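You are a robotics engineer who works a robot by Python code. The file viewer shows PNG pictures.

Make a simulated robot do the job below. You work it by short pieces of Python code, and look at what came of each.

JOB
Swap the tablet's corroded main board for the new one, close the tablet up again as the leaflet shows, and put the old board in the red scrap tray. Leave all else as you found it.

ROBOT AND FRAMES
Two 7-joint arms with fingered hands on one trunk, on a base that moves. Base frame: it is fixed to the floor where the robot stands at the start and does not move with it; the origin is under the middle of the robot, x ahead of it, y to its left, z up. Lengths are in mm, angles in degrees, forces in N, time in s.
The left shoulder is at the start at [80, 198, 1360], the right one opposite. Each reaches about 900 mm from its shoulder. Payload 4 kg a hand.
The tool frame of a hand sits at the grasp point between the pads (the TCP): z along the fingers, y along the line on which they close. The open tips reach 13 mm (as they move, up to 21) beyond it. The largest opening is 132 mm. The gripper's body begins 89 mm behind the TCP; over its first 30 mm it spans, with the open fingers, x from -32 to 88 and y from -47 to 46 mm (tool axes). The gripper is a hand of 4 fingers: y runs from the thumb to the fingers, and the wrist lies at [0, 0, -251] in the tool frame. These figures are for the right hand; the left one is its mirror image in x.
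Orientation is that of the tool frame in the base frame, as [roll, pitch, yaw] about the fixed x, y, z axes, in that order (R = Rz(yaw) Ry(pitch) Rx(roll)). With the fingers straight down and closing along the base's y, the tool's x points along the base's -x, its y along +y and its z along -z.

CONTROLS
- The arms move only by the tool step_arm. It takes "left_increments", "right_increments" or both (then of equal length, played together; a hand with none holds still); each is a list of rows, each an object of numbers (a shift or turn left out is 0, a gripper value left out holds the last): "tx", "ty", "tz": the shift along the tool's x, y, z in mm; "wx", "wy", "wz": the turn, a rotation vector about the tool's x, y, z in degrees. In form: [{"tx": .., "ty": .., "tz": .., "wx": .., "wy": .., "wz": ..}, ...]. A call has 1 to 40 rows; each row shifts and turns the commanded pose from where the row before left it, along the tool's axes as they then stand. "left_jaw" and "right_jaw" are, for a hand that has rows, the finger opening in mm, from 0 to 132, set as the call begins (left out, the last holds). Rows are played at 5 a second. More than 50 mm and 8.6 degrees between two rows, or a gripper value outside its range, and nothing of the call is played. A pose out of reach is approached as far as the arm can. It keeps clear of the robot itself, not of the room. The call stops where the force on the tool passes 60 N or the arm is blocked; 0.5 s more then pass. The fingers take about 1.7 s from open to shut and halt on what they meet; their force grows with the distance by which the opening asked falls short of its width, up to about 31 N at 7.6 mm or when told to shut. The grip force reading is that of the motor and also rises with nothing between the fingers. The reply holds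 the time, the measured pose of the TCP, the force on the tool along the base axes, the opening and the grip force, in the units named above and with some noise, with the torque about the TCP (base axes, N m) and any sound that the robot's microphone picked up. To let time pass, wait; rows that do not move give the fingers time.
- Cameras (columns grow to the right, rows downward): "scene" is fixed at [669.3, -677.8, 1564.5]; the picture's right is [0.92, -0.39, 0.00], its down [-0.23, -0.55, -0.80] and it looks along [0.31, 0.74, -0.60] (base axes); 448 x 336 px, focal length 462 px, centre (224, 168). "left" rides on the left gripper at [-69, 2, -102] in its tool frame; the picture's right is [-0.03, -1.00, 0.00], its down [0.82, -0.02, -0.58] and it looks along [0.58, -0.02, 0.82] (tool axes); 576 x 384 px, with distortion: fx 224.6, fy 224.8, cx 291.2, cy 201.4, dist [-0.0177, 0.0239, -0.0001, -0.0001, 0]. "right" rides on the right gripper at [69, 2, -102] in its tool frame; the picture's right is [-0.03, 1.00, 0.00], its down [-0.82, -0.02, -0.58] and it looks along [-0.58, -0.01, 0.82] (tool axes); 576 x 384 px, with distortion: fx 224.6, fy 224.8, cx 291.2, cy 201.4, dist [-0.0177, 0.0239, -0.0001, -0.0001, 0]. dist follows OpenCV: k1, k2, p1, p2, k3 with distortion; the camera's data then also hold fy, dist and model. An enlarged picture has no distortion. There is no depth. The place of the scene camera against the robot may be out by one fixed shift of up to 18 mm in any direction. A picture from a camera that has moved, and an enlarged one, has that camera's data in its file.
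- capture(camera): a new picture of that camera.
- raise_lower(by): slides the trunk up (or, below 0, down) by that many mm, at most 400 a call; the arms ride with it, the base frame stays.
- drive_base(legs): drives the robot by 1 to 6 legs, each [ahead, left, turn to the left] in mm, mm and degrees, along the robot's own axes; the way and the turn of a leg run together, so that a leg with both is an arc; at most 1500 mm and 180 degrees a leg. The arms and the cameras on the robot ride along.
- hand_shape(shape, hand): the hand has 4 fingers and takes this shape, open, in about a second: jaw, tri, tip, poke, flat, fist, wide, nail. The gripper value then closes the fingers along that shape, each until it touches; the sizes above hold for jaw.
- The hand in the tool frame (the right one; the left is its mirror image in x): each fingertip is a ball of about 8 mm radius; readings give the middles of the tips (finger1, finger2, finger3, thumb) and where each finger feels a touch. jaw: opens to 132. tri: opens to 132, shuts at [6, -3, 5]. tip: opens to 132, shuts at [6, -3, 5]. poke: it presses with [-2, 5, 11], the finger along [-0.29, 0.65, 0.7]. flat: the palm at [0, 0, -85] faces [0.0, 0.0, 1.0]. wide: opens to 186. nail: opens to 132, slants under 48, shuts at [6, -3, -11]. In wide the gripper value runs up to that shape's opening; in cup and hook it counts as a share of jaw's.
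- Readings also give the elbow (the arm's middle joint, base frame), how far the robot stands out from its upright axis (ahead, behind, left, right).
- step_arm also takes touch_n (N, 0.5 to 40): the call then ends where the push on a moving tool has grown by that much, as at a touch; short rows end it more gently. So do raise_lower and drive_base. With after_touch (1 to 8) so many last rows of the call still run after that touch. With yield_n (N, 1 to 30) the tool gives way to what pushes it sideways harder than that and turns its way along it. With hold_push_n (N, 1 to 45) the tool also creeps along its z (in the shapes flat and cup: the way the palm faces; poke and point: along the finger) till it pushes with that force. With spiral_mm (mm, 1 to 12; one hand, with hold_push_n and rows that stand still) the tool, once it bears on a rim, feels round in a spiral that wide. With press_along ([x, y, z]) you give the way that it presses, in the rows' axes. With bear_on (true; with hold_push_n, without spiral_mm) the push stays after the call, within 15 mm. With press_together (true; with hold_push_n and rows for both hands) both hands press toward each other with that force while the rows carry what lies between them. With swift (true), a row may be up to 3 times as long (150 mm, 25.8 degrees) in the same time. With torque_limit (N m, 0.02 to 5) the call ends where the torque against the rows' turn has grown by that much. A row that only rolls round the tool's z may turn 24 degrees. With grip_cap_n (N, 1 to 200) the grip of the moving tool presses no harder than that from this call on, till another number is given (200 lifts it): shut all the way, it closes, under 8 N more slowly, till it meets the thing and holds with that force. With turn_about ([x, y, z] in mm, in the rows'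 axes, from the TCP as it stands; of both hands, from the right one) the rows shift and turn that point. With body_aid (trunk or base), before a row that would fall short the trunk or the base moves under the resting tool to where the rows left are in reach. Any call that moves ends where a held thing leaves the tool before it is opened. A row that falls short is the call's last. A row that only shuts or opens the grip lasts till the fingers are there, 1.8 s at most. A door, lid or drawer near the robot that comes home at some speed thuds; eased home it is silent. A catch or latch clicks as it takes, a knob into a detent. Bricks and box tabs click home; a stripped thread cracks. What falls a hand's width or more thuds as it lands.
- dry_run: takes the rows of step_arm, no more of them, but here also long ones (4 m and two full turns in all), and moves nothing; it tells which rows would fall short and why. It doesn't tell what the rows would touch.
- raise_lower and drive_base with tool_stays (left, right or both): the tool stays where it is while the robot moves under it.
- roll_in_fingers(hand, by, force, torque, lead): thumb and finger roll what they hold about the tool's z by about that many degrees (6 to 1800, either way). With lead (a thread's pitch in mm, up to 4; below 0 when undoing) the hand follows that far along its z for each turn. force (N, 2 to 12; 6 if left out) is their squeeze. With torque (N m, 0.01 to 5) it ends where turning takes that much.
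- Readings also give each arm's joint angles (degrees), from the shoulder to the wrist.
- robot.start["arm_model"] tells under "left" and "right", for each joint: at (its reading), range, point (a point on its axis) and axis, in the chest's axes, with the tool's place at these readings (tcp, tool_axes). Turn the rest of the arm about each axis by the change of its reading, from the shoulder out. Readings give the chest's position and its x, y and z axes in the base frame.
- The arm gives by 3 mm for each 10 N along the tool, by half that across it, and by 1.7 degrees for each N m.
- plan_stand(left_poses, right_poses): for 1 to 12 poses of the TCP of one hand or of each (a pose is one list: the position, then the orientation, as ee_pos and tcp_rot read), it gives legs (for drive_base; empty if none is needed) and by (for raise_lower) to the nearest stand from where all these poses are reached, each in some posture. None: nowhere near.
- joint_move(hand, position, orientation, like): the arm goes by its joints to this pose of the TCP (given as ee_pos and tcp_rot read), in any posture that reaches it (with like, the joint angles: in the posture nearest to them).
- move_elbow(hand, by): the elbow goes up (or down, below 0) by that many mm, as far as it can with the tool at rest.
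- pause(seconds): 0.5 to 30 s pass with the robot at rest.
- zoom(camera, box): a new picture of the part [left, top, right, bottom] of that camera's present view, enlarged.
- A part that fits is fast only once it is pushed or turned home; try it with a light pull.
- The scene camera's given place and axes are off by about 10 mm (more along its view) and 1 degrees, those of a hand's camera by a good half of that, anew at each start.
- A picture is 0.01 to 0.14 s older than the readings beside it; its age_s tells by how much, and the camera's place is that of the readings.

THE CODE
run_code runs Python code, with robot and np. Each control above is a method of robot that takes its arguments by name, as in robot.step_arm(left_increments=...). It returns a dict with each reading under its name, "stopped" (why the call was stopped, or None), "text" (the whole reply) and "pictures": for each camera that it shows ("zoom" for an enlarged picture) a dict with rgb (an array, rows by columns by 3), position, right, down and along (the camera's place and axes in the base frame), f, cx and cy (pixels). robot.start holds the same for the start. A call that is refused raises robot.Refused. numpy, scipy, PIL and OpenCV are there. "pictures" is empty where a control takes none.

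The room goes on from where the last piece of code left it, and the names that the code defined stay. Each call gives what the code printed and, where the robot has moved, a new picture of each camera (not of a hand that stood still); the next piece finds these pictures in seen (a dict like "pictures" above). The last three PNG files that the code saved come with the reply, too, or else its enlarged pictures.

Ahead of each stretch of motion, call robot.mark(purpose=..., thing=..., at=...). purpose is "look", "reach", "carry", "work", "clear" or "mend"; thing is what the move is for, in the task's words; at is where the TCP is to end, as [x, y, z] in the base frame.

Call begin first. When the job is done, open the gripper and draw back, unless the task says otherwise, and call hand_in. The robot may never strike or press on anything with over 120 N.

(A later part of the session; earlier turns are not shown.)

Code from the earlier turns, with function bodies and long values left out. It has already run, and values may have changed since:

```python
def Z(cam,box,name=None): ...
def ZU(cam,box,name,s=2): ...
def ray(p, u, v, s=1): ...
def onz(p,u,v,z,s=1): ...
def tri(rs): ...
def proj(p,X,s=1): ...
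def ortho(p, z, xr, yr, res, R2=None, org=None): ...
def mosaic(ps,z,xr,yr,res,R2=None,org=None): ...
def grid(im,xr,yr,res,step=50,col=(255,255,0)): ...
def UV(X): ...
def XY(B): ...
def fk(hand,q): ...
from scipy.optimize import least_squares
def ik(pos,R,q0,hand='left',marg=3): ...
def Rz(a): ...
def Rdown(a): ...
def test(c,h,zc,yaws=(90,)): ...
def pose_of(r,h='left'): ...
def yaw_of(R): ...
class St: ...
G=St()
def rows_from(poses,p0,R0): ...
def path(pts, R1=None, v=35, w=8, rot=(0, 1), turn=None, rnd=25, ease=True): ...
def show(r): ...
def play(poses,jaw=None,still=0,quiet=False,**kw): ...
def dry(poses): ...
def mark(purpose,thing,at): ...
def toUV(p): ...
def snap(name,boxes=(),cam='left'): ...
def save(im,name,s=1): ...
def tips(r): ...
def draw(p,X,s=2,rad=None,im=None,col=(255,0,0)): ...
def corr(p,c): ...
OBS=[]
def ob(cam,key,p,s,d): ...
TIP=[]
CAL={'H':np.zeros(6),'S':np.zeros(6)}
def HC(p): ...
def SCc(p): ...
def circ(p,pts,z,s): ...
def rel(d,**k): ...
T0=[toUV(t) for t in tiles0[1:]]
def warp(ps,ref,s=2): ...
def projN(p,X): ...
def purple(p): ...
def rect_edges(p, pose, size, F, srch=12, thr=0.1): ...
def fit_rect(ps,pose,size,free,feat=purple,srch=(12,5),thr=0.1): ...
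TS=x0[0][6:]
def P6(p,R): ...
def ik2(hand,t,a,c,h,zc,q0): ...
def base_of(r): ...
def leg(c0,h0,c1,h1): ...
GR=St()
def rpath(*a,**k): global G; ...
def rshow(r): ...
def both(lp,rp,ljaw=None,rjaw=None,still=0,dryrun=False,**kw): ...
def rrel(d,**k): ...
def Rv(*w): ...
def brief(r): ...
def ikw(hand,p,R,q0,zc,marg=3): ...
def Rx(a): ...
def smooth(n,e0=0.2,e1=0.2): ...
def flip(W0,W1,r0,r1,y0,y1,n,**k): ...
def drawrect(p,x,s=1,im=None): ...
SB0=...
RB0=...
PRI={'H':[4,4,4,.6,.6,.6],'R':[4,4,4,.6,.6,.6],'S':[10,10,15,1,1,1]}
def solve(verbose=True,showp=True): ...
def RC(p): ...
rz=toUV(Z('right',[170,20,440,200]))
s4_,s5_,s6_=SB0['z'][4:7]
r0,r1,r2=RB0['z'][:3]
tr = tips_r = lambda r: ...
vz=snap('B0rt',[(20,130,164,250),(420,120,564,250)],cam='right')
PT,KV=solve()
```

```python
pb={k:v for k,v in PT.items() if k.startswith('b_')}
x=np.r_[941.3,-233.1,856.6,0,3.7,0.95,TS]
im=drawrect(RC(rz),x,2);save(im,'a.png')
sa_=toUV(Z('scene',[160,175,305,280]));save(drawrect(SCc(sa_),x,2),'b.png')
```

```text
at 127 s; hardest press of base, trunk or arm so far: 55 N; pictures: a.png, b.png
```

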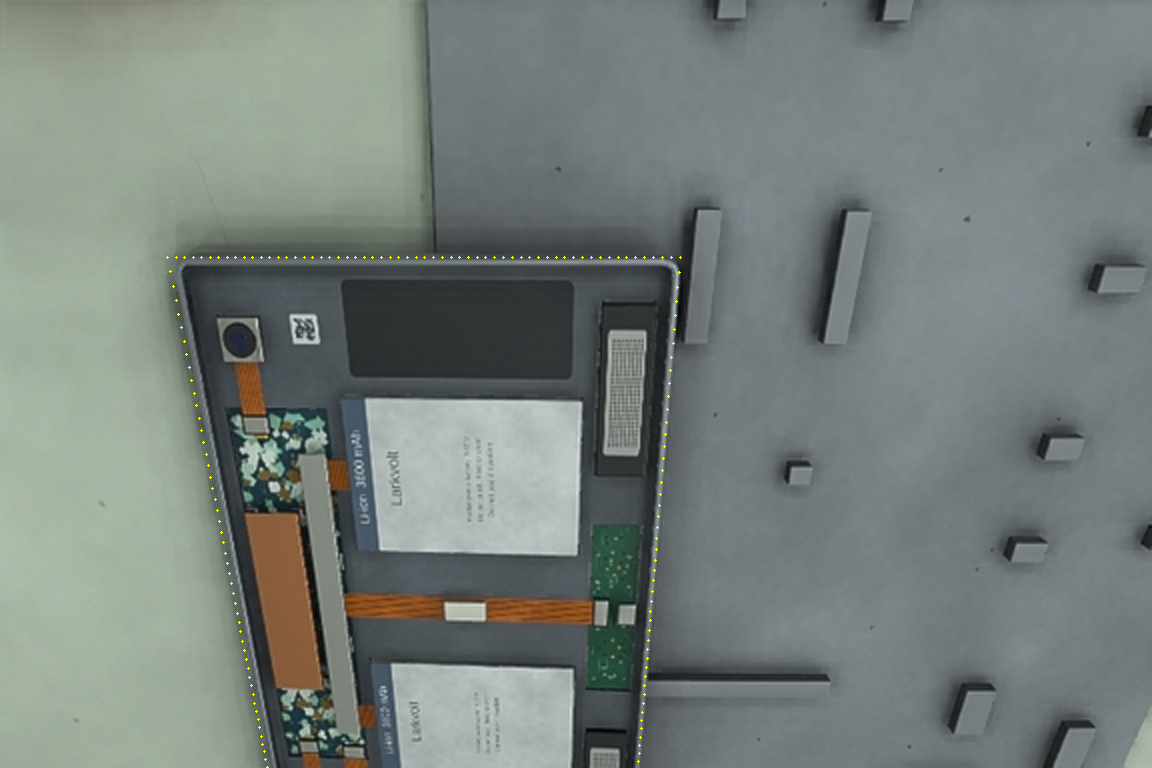

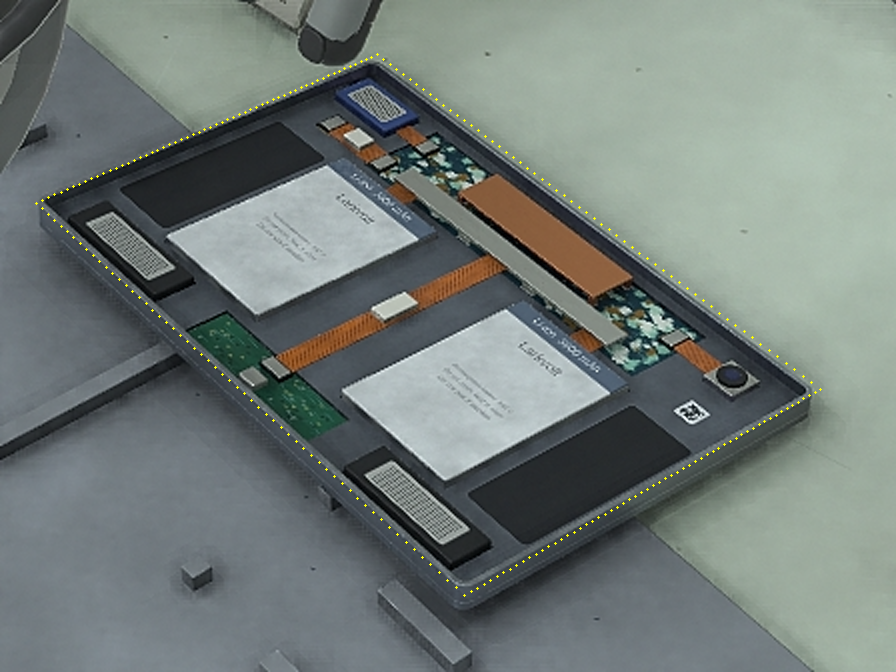

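```python
robot.mark(purpose='mend',thing='tablet body (back flat on the bench)',at=XY((940,-225,850)).tolist())
z0=UV(G.last['chest position'])[2]
r=robot.raise_lower(by=-185);G.last=r;G.p=G.p+[0,0,-185];GR.p=GR.p+[0,0,-185];show(r);rshow(r);print(UV(r['chest position']))
G.p=pose_of(r)[0];GR.p=pose_of(r,'right')[0]
Rg=Rv(0,4.2,0)@Rdown(270.9);pg=np.array([940,-225,849.5])
rp=rpath([pg+[2,-15,50],pg+[1,0,14]],Rg,v=22,rnd=25)
lp=path([(868,0,G.p[2])],v=8)
both(lp,rp,dryrun=True)
```

```text
t 130.1 stop: None | pos [865.51 -28.33 944.1 ] err [ 0.51  1.67 -0.9 ] yaw 262.9 rerr [ 0.01 -0.15  0.1 ] | F [ 0.72  1.46 -0.7 ] T [-0.01 -0.01 -0.01] | w 6.8 gf 22.1
    left_touch: [[-17.9, 12.4, 2.4], [14.6, 5.9, 4.1], [15.6, -2.1, 2.3], [-16.2, -5.6, 0.8]]
    hardest press of base, trunk or arm so far: 55 N
    stops so far: 3
RIGHT pos [ 917.59 -334.48  908.1 ] err [-0.92  1.94 -0.15] yaw 271.7 rerr [-0.   0.1 -0.3] | F [-0.19  0.05  0.2 ] T [0.02 0.01 0.  ] | w 181.3 gf 0.1 {}
[ 348.24 -264.27 1232.6 ]
8 every row is in reach
left fingertips at the last pose, as now bent (base frame): [[820.0, 248.0, 940.0], [832.0, 213.0, 940.0], [842.0, 215.0, 941.0], [840.0, 254.0, 941.0]]
right fingertips at the last pose, as now bent (base frame): [[877.0, -10.0, 882.0], [867.0, 24.0, 882.0], [1058.0, 81.0, 867.0], [1068.0, 46.0, 869.0]]
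at 130 s; hardest press of base, trunk or arm so far: 55 N; pictures: scene, right, left
```

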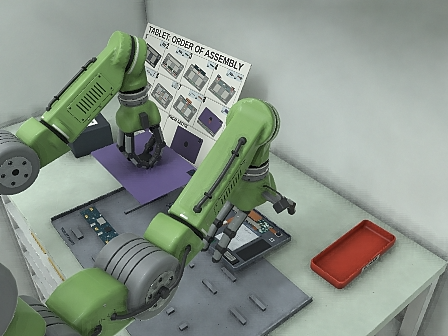

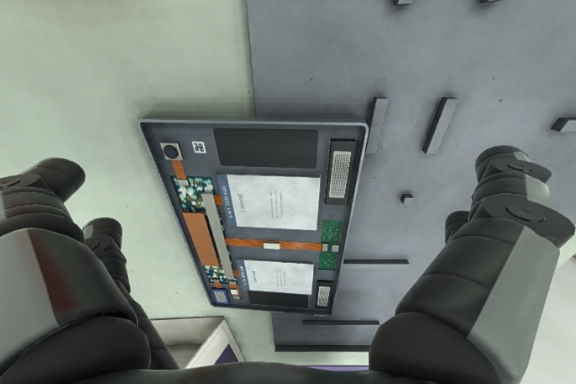

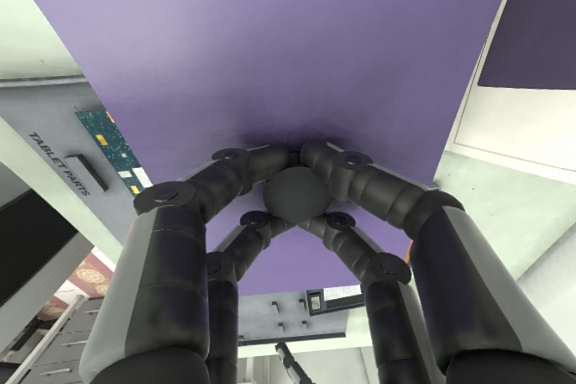

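```python
RB1=snap('B1r',[(130,110,250,190),(150,170,270,250),(180,235,300,315),(250,110,370,190),(245,170,365,250),(240,240,360,320)],cam='right')
r=both(lp,rp,rjaw=177)
RB2=snap('B2r',[(60,100,240,280),(380,100,560,280)],cam='right')
x=np.r_[940.3,-233.1,857.6,0,4.3,0.95,161.5,246]
save(drawrect(RC(RB2['full']),x,2),'a.png');print(r['right_fingertips'])
```

```text
t 132.2 stop: None | pos [867.58   0.47 943.7 ] err [-0.42  0.47 -0.4 ] yaw 262.9 rerr [ 0.01 -0.15  0.1 ] | F [ 0.66 -0.6  -1.  ] T [-0.04  0.    0.01] | w 6.8 gf 21.4
    left_touch: [[-17.9, 13.3, 1.9], [14.9, 4.9, 5.1], [16.2, -1.4, 3.0], [-17.3, -6.4, 0.8]]
    left joints allow a turn about the tool's z of: [90.0, -260.0]
    right joints allow a turn about the tool's z of: [210.0, -150.0]
    hardest press of base, trunk or arm so far: 55 N
    stops so far: 3
RIGHT pos [ 941.02 -223.4   862.4 ] err [ 0.02  1.6  -1.1 ] yaw 270.7 rerr [-0.07 -0.   -0.2 ] | F [-0.07  0.12 -0.4 ] T [-0.02 -0.   -0.01] | w 176.6 gf 0.2 {}
[[17.7, 97.0, -9.1], [-18.1, 97.2, -8.3], [-17.9, -96.8, -8.4], [17.9, -96.3, -11.2]]
at 132 s; hardest press of base, trunk or arm so far: 55 N; pictures: scene, right, left, a.png
```

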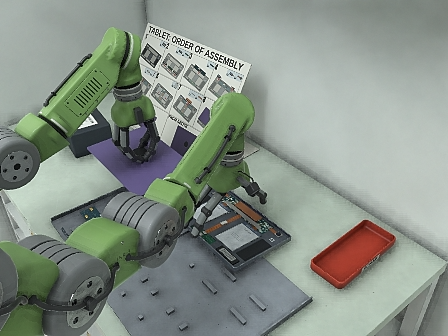

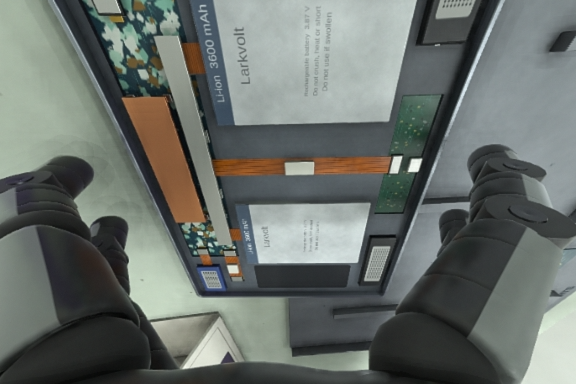

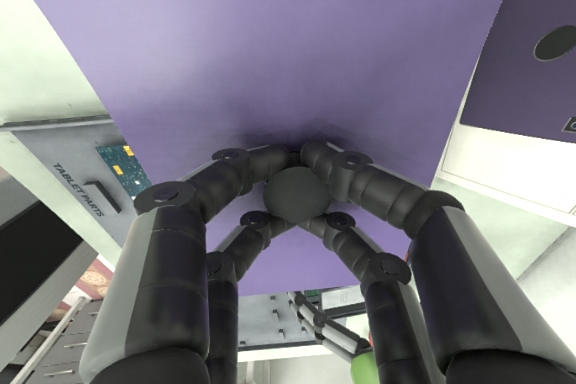

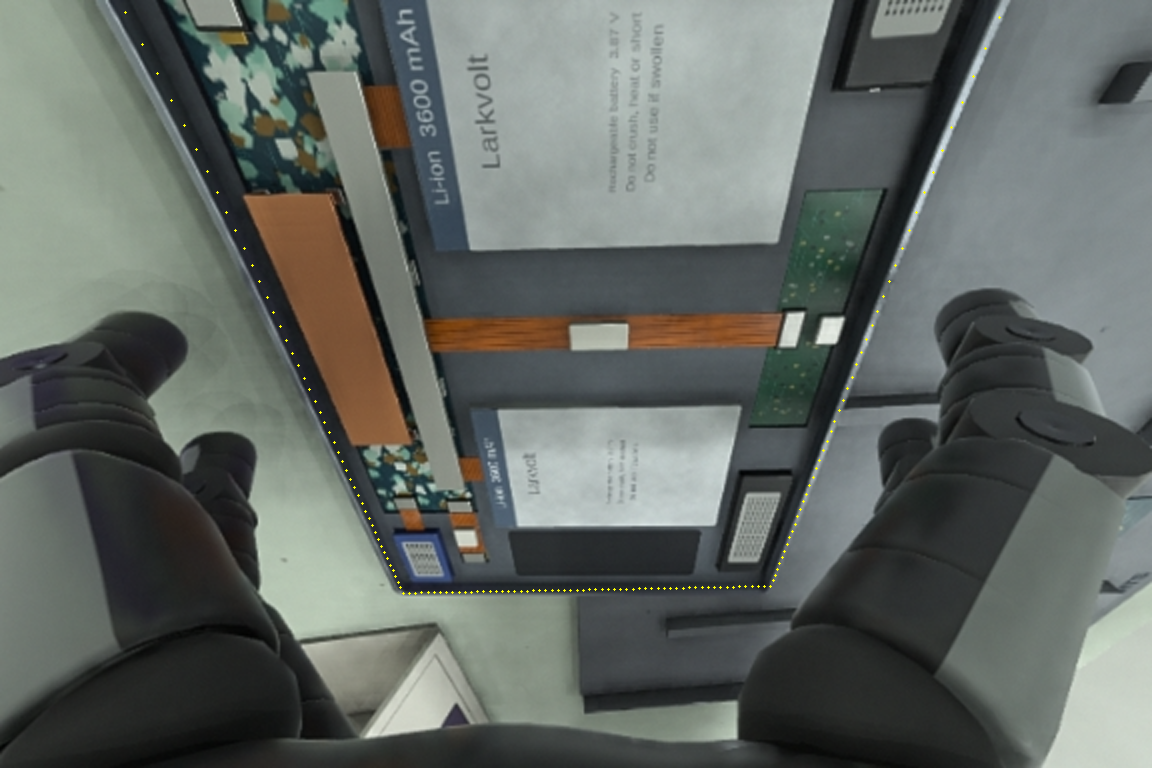

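```python
RB2=snap('B2r',[(80,0,224,96),(110,70,254,166),(150,150,294,246),(170,220,290,300),(250,120,394,216),(330,90,474,186)],cam='right')
r=both(None,rpath([(940,-225.5,851)],v=4,ease=False),touch_n=5)
r=both(None,[],rjaw=150,still=5)
print(r['right_fingertips'])
save(RB2['z'][1],'a.png',2);save(RB2['z'][2],'b.png',2);save(RB2['z'][3],'c.png',2)
```

```text
t 133.3 stop: None | pos [867.7    0.54 943.6 ] err [-0.3   0.54 -0.5 ] yaw 262.9 rerr [ 0.01 -0.15  0.1 ] | F [ 0.07 -0.12 -0.9 ] T [-0.02 -0.   -0.04] | w 6.8 gf 22.1
    left_touch: [[-18.1, 13.2, 2.1], [15.5, 5.7, 4.7], [15.6, -2.5, 3.8], [-16.1, -5.9, 0.4]]
    right joints allow a turn about the tool's z of: [200.0, -150.0]
    hardest press of base, trunk or arm so far: 55 N
    stops so far: 3
RIGHT pos [ 940.29 -223.41  851.7 ] err [0.29 2.09 0.7 ] yaw 270.7 rerr [-0.07 -0.   -0.2 ] | F [ 0.44 -0.64  0.6 ] T [-0.02  0.03  0.  ] | w 176.6 gf 0.1 {}
t 135.4 stop: None | pos [867.36   0.42 943.8 ] err [-0.64  0.42 -0.3 ] yaw 262.9 rerr [ 0.01 -0.15  0.1 ] | F [-0.63  1.84 -0.8 ] T [-0.01  0.   -0.01] | w 6.8 gf 22.4
    left_mean force: [0.06, -0.14, -0.62]
    left_touch: [[-17.6, 12.8, 2.5], [15.2, 6.1, 4.8], [16.4, -1.8, 2.9], [-16.8, -6.0, 1.2]]
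    right joints allow a turn about the tool's z of: [200.0, -150.0]
    hardest press of base, trunk or arm so far: 55 N
    stops so far: 3
RIGHT pos [ 939.79 -223.37  852.9 ] err [-0.21  2.13  1.9 ] yaw 270.7 rerr [ 0.03  0.   -0.2 ] | F [-3.58 -0.56  4.5 ] T [0.04 0.01 0.04] | w 158.7 gf 29.6 {'right_mean force': [-2.03, -0.56, 3.22], 'right_touch': [[17.4, 81.5, -4.7], [-17.9, 80.8, -5.3], [-18.3, -81.6, -2.0], [17.6, -80.5, -2.6]]}
[[18.0, 87.1, -2.5], [-18.4, 87.1, -2.6], [-17.7, -85.9, -2.0], [17.5, -85.4, -3.1]]
at 135 s; hardest press of base, trunk or arm so far: 55 N; pictures: scene, right, a.png, b.png, c.png
```

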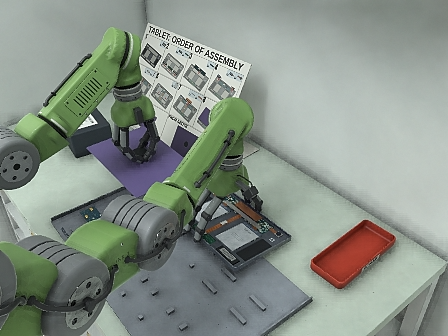

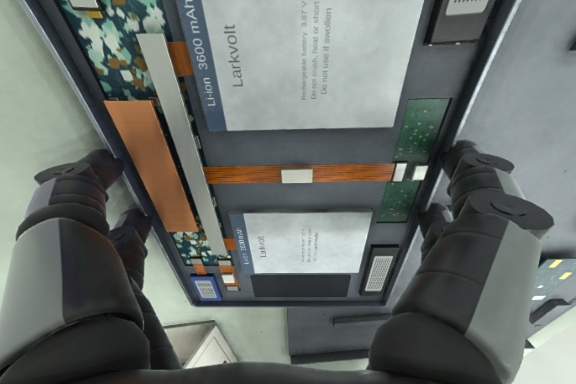

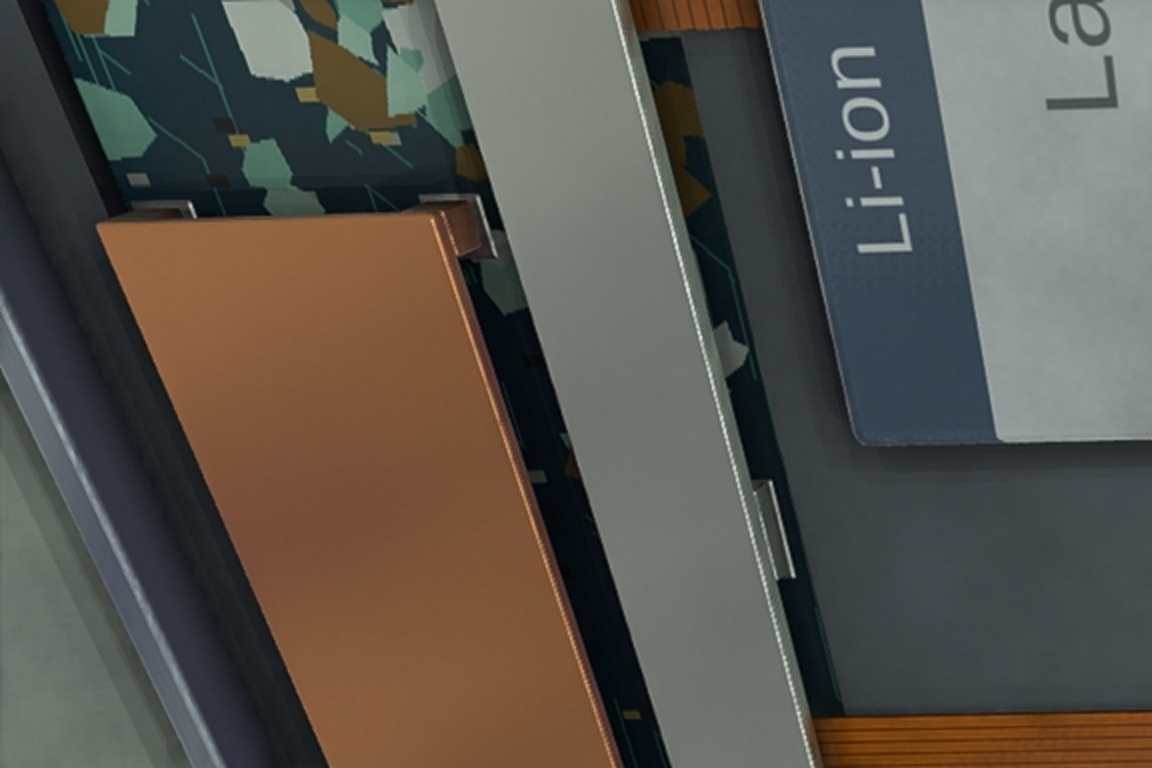

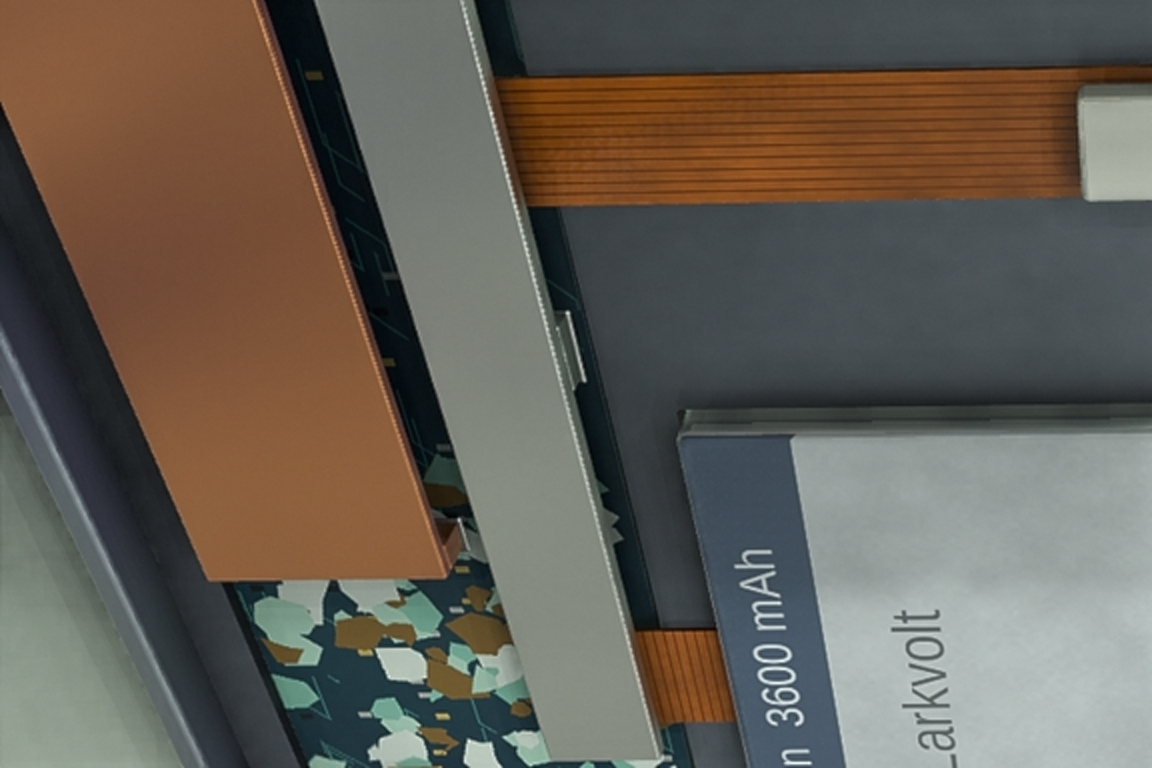

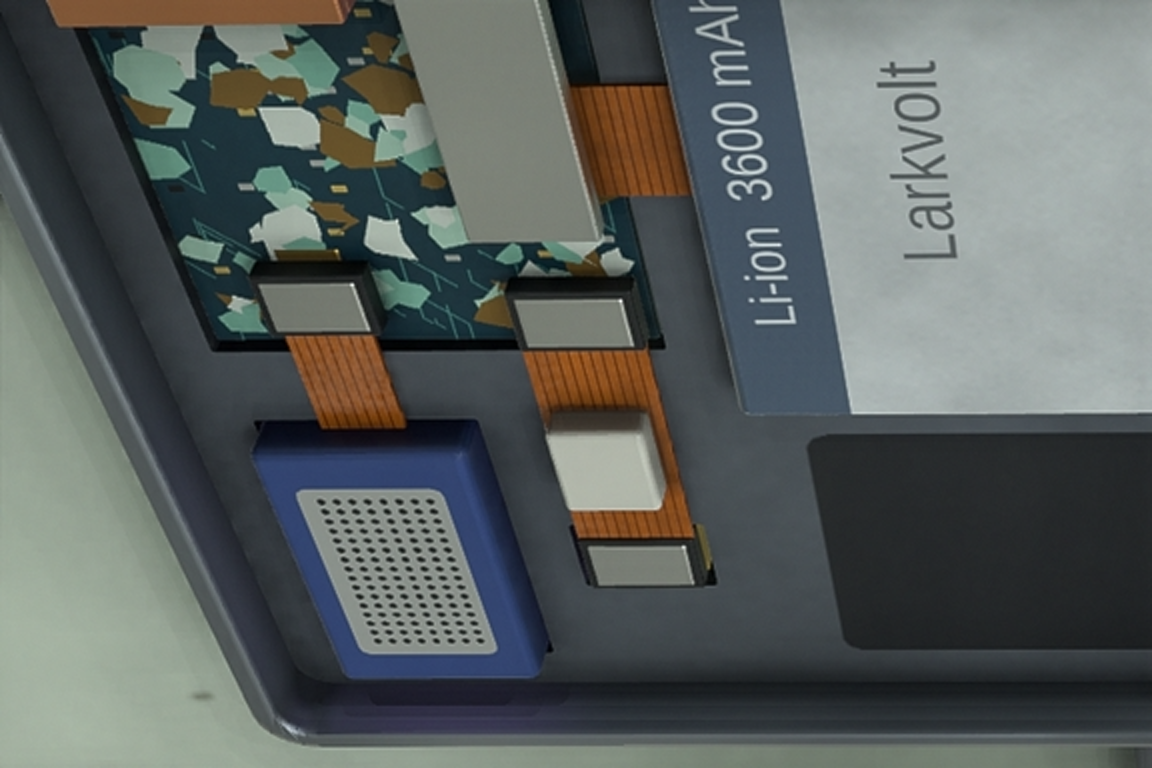

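```python
r=both(None,rrel((0,0,11),v=2.5,ease=False),still=4)
print(r['right_fingertips'])
vr=snap('B3r',cam='right')
a=ZU('scene',[190,195,305,280],'a.png')
```

```text
t 136.8 stop: stopped in row 5 (right hand): the held thing left the tool; the commanded pose is now the measured one | pos [868.93   0.09 942.  ] err [ 0.93  0.09 -2.1 ] yaw 263.0 rerr [-0.06  0.06  0.19] | F [ 0.21 -0.37 -0.4 ] T [-0.   -0.05 -0.02] | w 6.8 gf 22.5
    left_touch: [[-17.8, 13.5, 1.4], [14.4, 6.3, 5.4], [15.8, -2.6, 2.5], [-17.7, -6.0, 1.2]]
    right joints allow a turn about the tool's z of: [200.0, -150.0]
    hardest press of base, trunk or arm so far: 55 N
    stops so far: 3
    stopped in row 5 (right hand): the held thing left the tool; the commanded pose is now the measured one
RIGHT pos [ 944.66 -222.65  864.  ] err [0. 0. 0.] yaw 270.8 rerr [ 0.17 -2.3  -0.1 ] | F [-0.55  0.26 -1.3 ] T [-0.01  0.   -0.04] | w 145.7 gf 0.1 {}
[[17.4, 87.5, -1.4], [-17.4, 88.0, -2.1], [-17.8, -91.4, -3.8], [18.6, -86.6, -2.2]]
at 137 s; hardest press of base, trunk or arm so far: 55 N; pictures: scene, right, a.png
```

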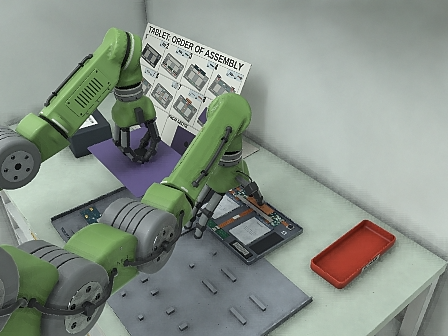

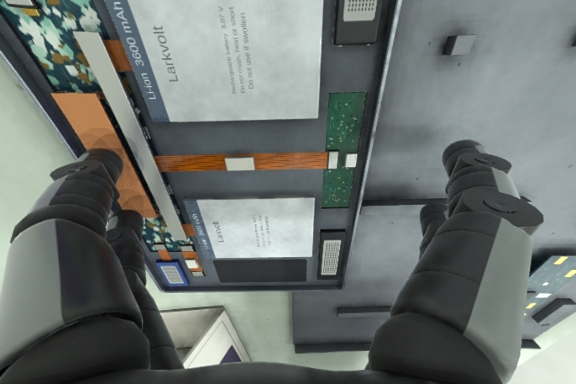

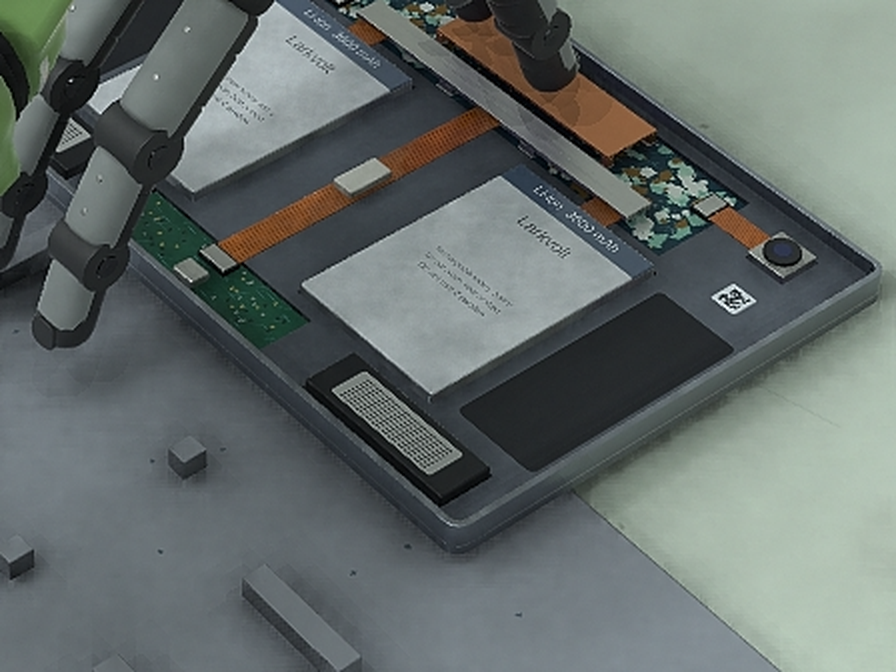

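```python
GR.p,GR.R=pose_of(G.last,'right');G.p=pose_of(G.last)[0]
sz=toUV(Z('scene',[190,195,305,280]))
q=SCc(sz)
print([onz(q,u,v,z,2) for u,v,z in [(735,298,847.3),(785,250,850.3),(303,287,851.5),(429,389,851.5),(653,268,850.3)]])
x=np.r_[977,-233,854,0,1.2,0.9,161.5,246]
save(drawrect(q,x,2),'a.png');save(drawrect(RC(vr['full']),x,2),'b.png')
```

```text
[array([1020.96, -333.17,  847.3 ]), array([1043.31, -330.11,  850.3 ]), array([ 926.17, -257.68,  851.5 ]), array([ 928.18, -309.86,  851.5 ]), array([1008.99, -312.19,  850.3 ])]
at 137 s; hardest press of base, trunk or arm so far: 55 N; pictures: a.png, b.png
```

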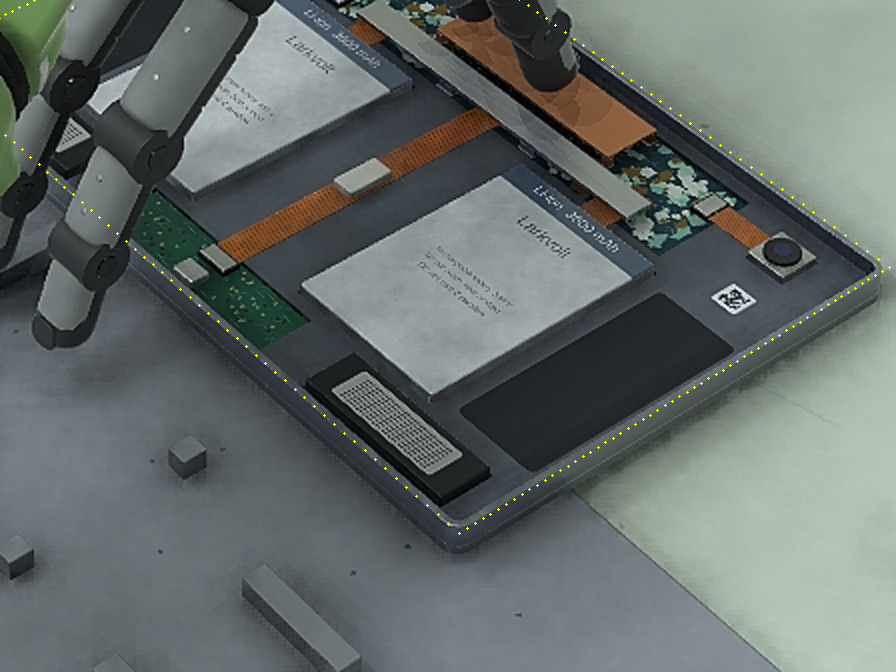

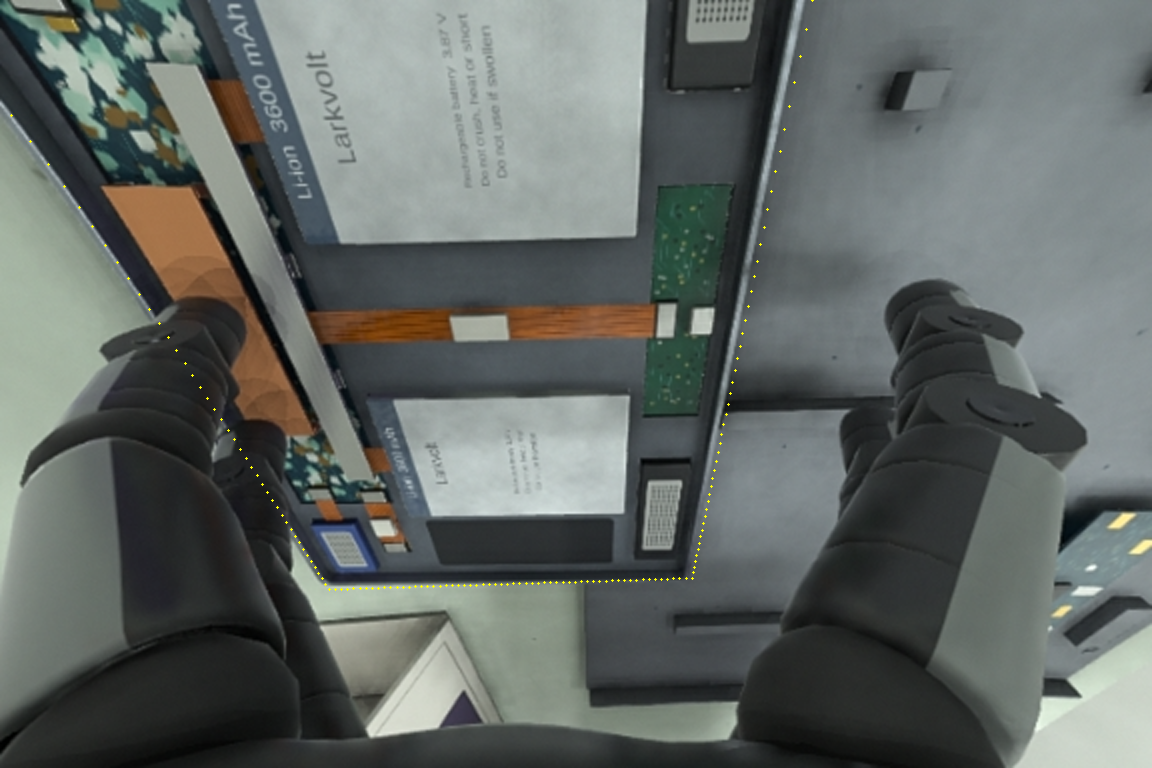

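```python
Rp=Rv(0,-8,0)@Rdown(270)
robot.mark(purpose='mend',thing='tablet body (slide it flat onto the bench)',at=XY((1018,-232.5,863.5)).tolist())
r=both(None,rpath([(953,-229,869),(964,-232.5,863.5)],Rp,v=6,w=2.6,rnd=10),rjaw=150)
p_,R_=pose_of(r,'right');print(np.array(r['right_fingertips'])@R_.T+p_)
r=both(None,rpath([(1018,-232.5,863.5)],v=5),touch_n=14)
p_,R_=pose_of(r,'right');print(np.array(r['right_fingertips'])@R_.T+p_)
vr=snap('B4r',cam='right');sz=toUV(Z('scene',[200,185,320,275]))
x=np.r_[1023.5,-232.5,852,0,0,0,161.5,246]
save(drawrect(SCc(sz),x,2),'a.png');save(drawrect(RC(vr['full']),x,2),'b.png')
```

```text
t 138.4 stop: None | pos [868.92   0.82 943.2 ] err [-0.01  0.73  1.2 ] yaw 262.9 rerr [-0.07 -0.04  0.1 ] | F [ 0.33  0.43 -0.1 ] T [-0.   -0.01  0.03] | w 6.8 gf 22.7
    left_touch: [[-18.0, 13.0, 1.3], [15.1, 6.3, 5.1], [15.8, -2.5, 3.4], [-17.1, -6.0, 0.9]]
    right joints allow a turn about the tool's z of: [200.0, -160.0]
    hardest press of base, trunk or arm so far: 55 N
    stops so far: 3
RIGHT pos [ 963.   -232.09  865.6 ] err [-1.    0.41  2.1 ] yaw 270.1 rerr [-0.   0.5  0.1] | F [-0.09  0.44 -0.8 ] T [0.   0.04 0.  ] | w 152.0 gf 0.1 {}
[[ 880.66 -250.34  855.36]
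 [ 880.22 -214.04  854.4 ]
 [1045.32 -213.55  876.74]
 [1044.86 -250.15  876.88]]
t 141.9 stop: None | pos [868.89   0.72 943.3 ] err [-0.03  0.63  1.3 ] yaw 262.9 rerr [-0.07 -0.04  0.1 ] | F [ 0.28  0.65 -0.4 ] T [-0.01 -0.01 -0.01] | w 6.8 gf 22.1
    left_touch: [[-18.4, 12.7, 1.7], [14.9, 6.1, 4.7], [16.5, -2.6, 3.5], [-17.5, -6.8, 1.4]]
    right joints allow a turn about the tool's z of: [190.0, -160.0]
    hardest press of base, trunk or arm so far: 55 N
    stops so far: 3
RIGHT pos [1016.5  -233.02  865.4 ] err [-1.5  -0.52  1.9 ] yaw 270.2 rerr [-0.   0.6  0.2] | F [-1.73 -1.39  0.4 ] T [-0.05  0.02  0.12] | w 151.3 gf 0.1 {'right_touch': [None, [-20.5, 75.1, 0.7], None, None]}
[[ 934.17 -251.41  855.3 ]
 [ 933.56 -215.31  854.43]
 [1098.8  -214.33  876.4 ]
 [1098.96 -249.53  876.1 ]]
at 142 s; hardest press of base, trunk or arm so far: 55 N; pictures: scene, right, a.png, b.png
```

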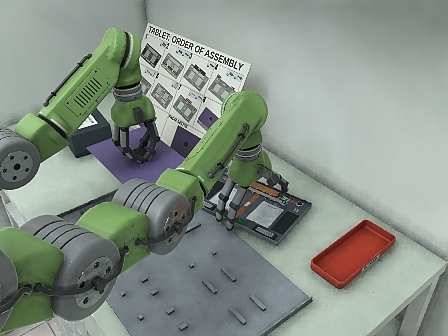

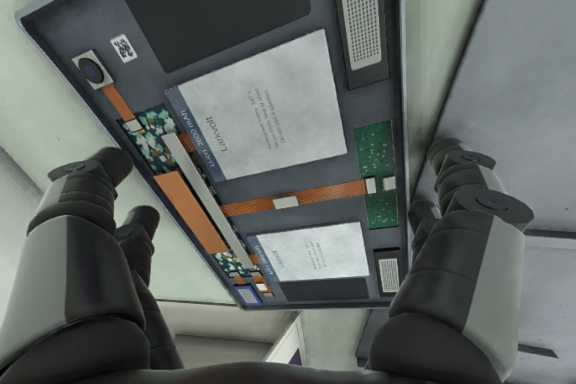

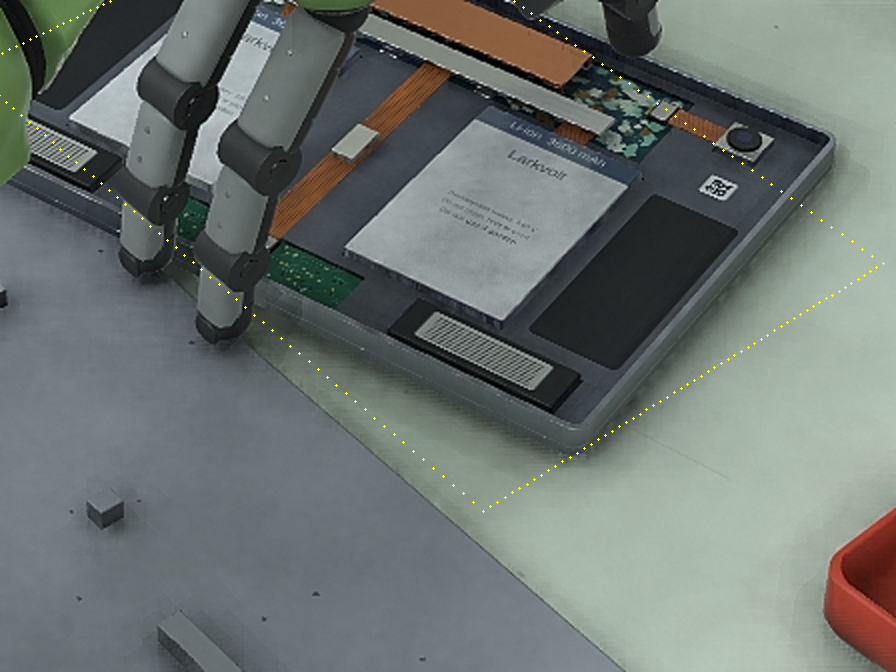

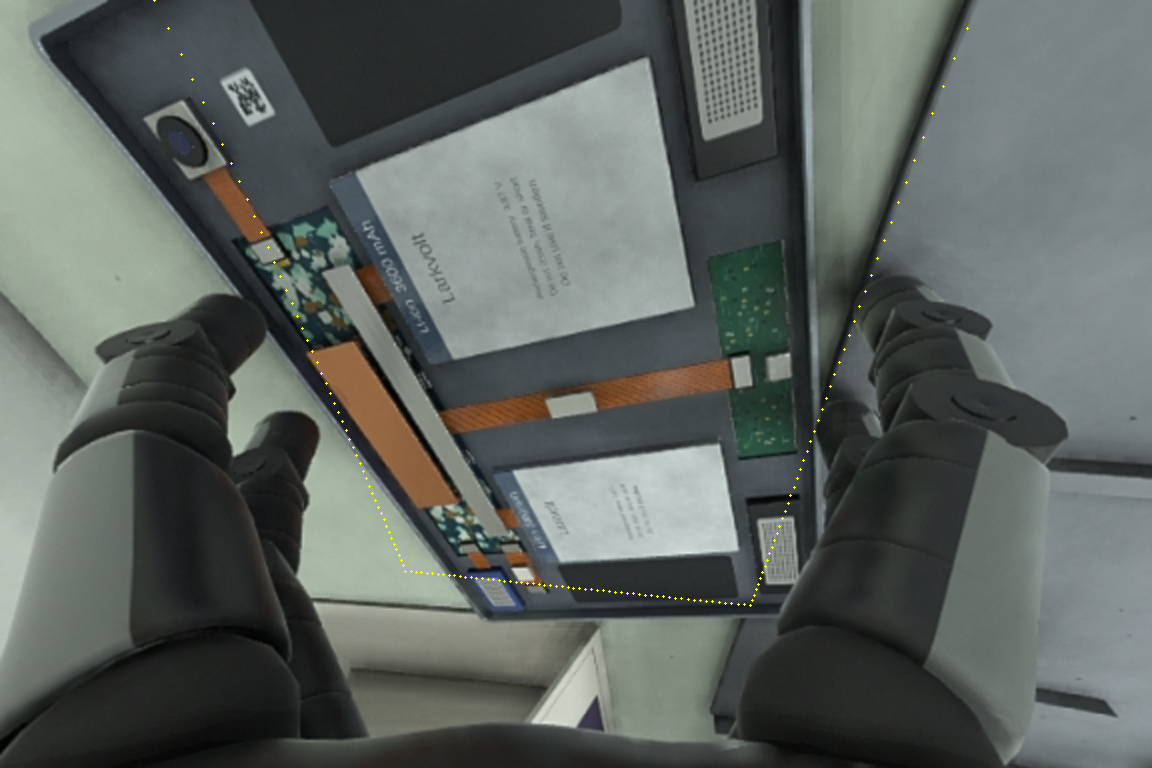

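```python
q=SCc(sz);qr=RC(vr['full'])
qrc=tri([ray(q,717,188,2),ray(qr,247,97,2)]);lens=tri([ray(q,744,135,2),ray(qr,180,141,2)]);blk=tri([ray(q,355,139,2),ray(qr,571,405,2)])
print(qrc,lens,blk)
x=np.r_[1027,-215,853,0,0,17,161.5,246]
for i in range(3):
    a=np.radians(x[5]);d=lens[0][:2]-blk[0][:2]
x[5]=np.degrees(np.arctan2(*(lens[0][:2]-blk[0][:2])[::-1])-np.arctan2(-98,64.3+9.5));x[:2]=lens[0][:2]-Rz(x[5])[:2,:2]@[64.3,-98];print(x)
save(drawrect(RC(vr['full']),x,2),'b.png')
n=toUV(Z('scene',[190,135,270,195]));save(np.hstack([warp(T0,n,1),n['rgb']]),'a.png',1.4)
```

```text
(array([1093.35, -298.02,  849.59]), [1.0481602406122463, 1.0481602406123194]) (array([1112.44, -289.5 ,  854.47]), [0.19306019635285007, 0.1930601963530323]) (array([1020.19, -211.18,  848.66]), [0.7614597507060612, 0.7614597507060811])
[1028.19 -208.02  853.      0.      0.     12.69  161.5   246.  ]
at 142 s; hardest press of base, trunk or arm so far: 55 N; pictures: b.png, a.png
```

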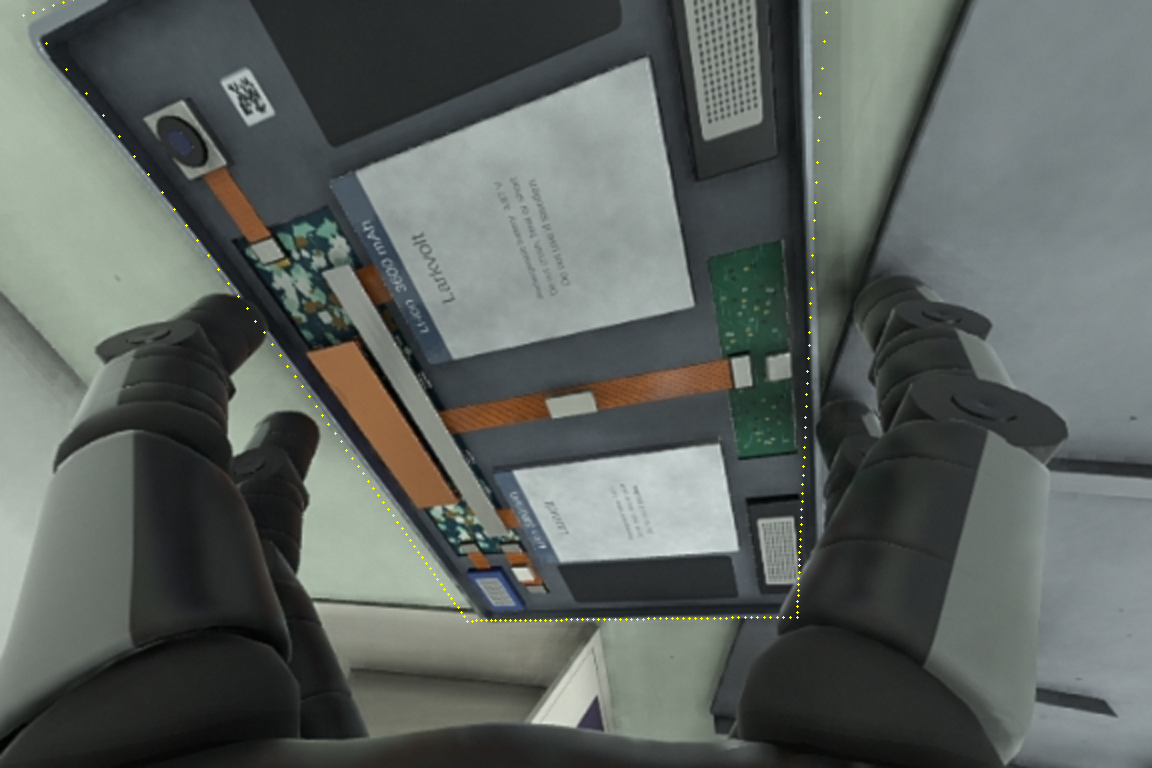

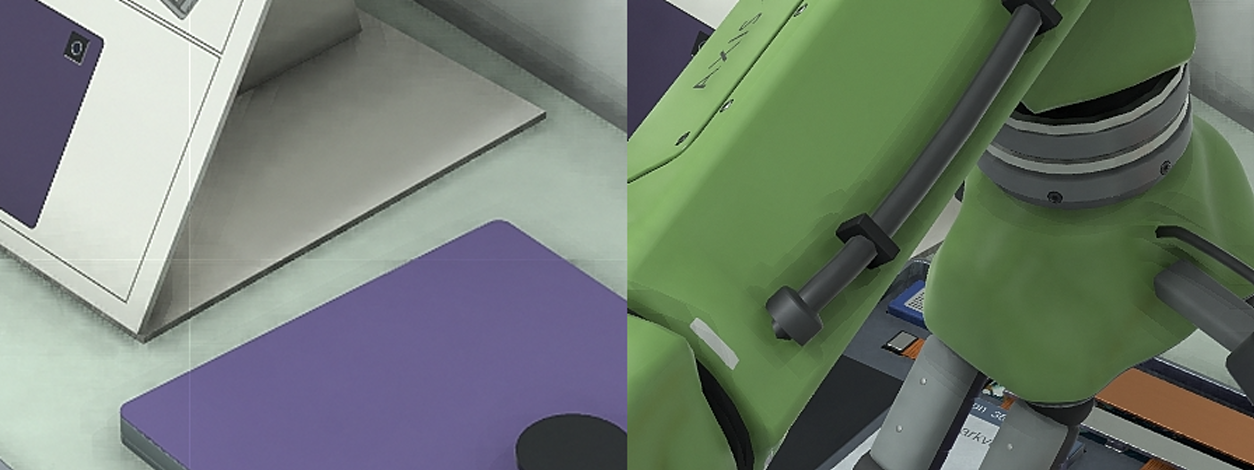

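```python
a=ZU('scene',[255,215,319,263],'a.png')
vz=snap('B4z',[(200,260,344,356),(340,170,484,330)],cam='right');save(vz['z'][0],'b.png',2);save(vz['z'][1],'c.png',2)
```

```text
at 142 s; hardest press of base, trunk or arm so far: 55 N; pictures: a.png, b.png, c.png
```

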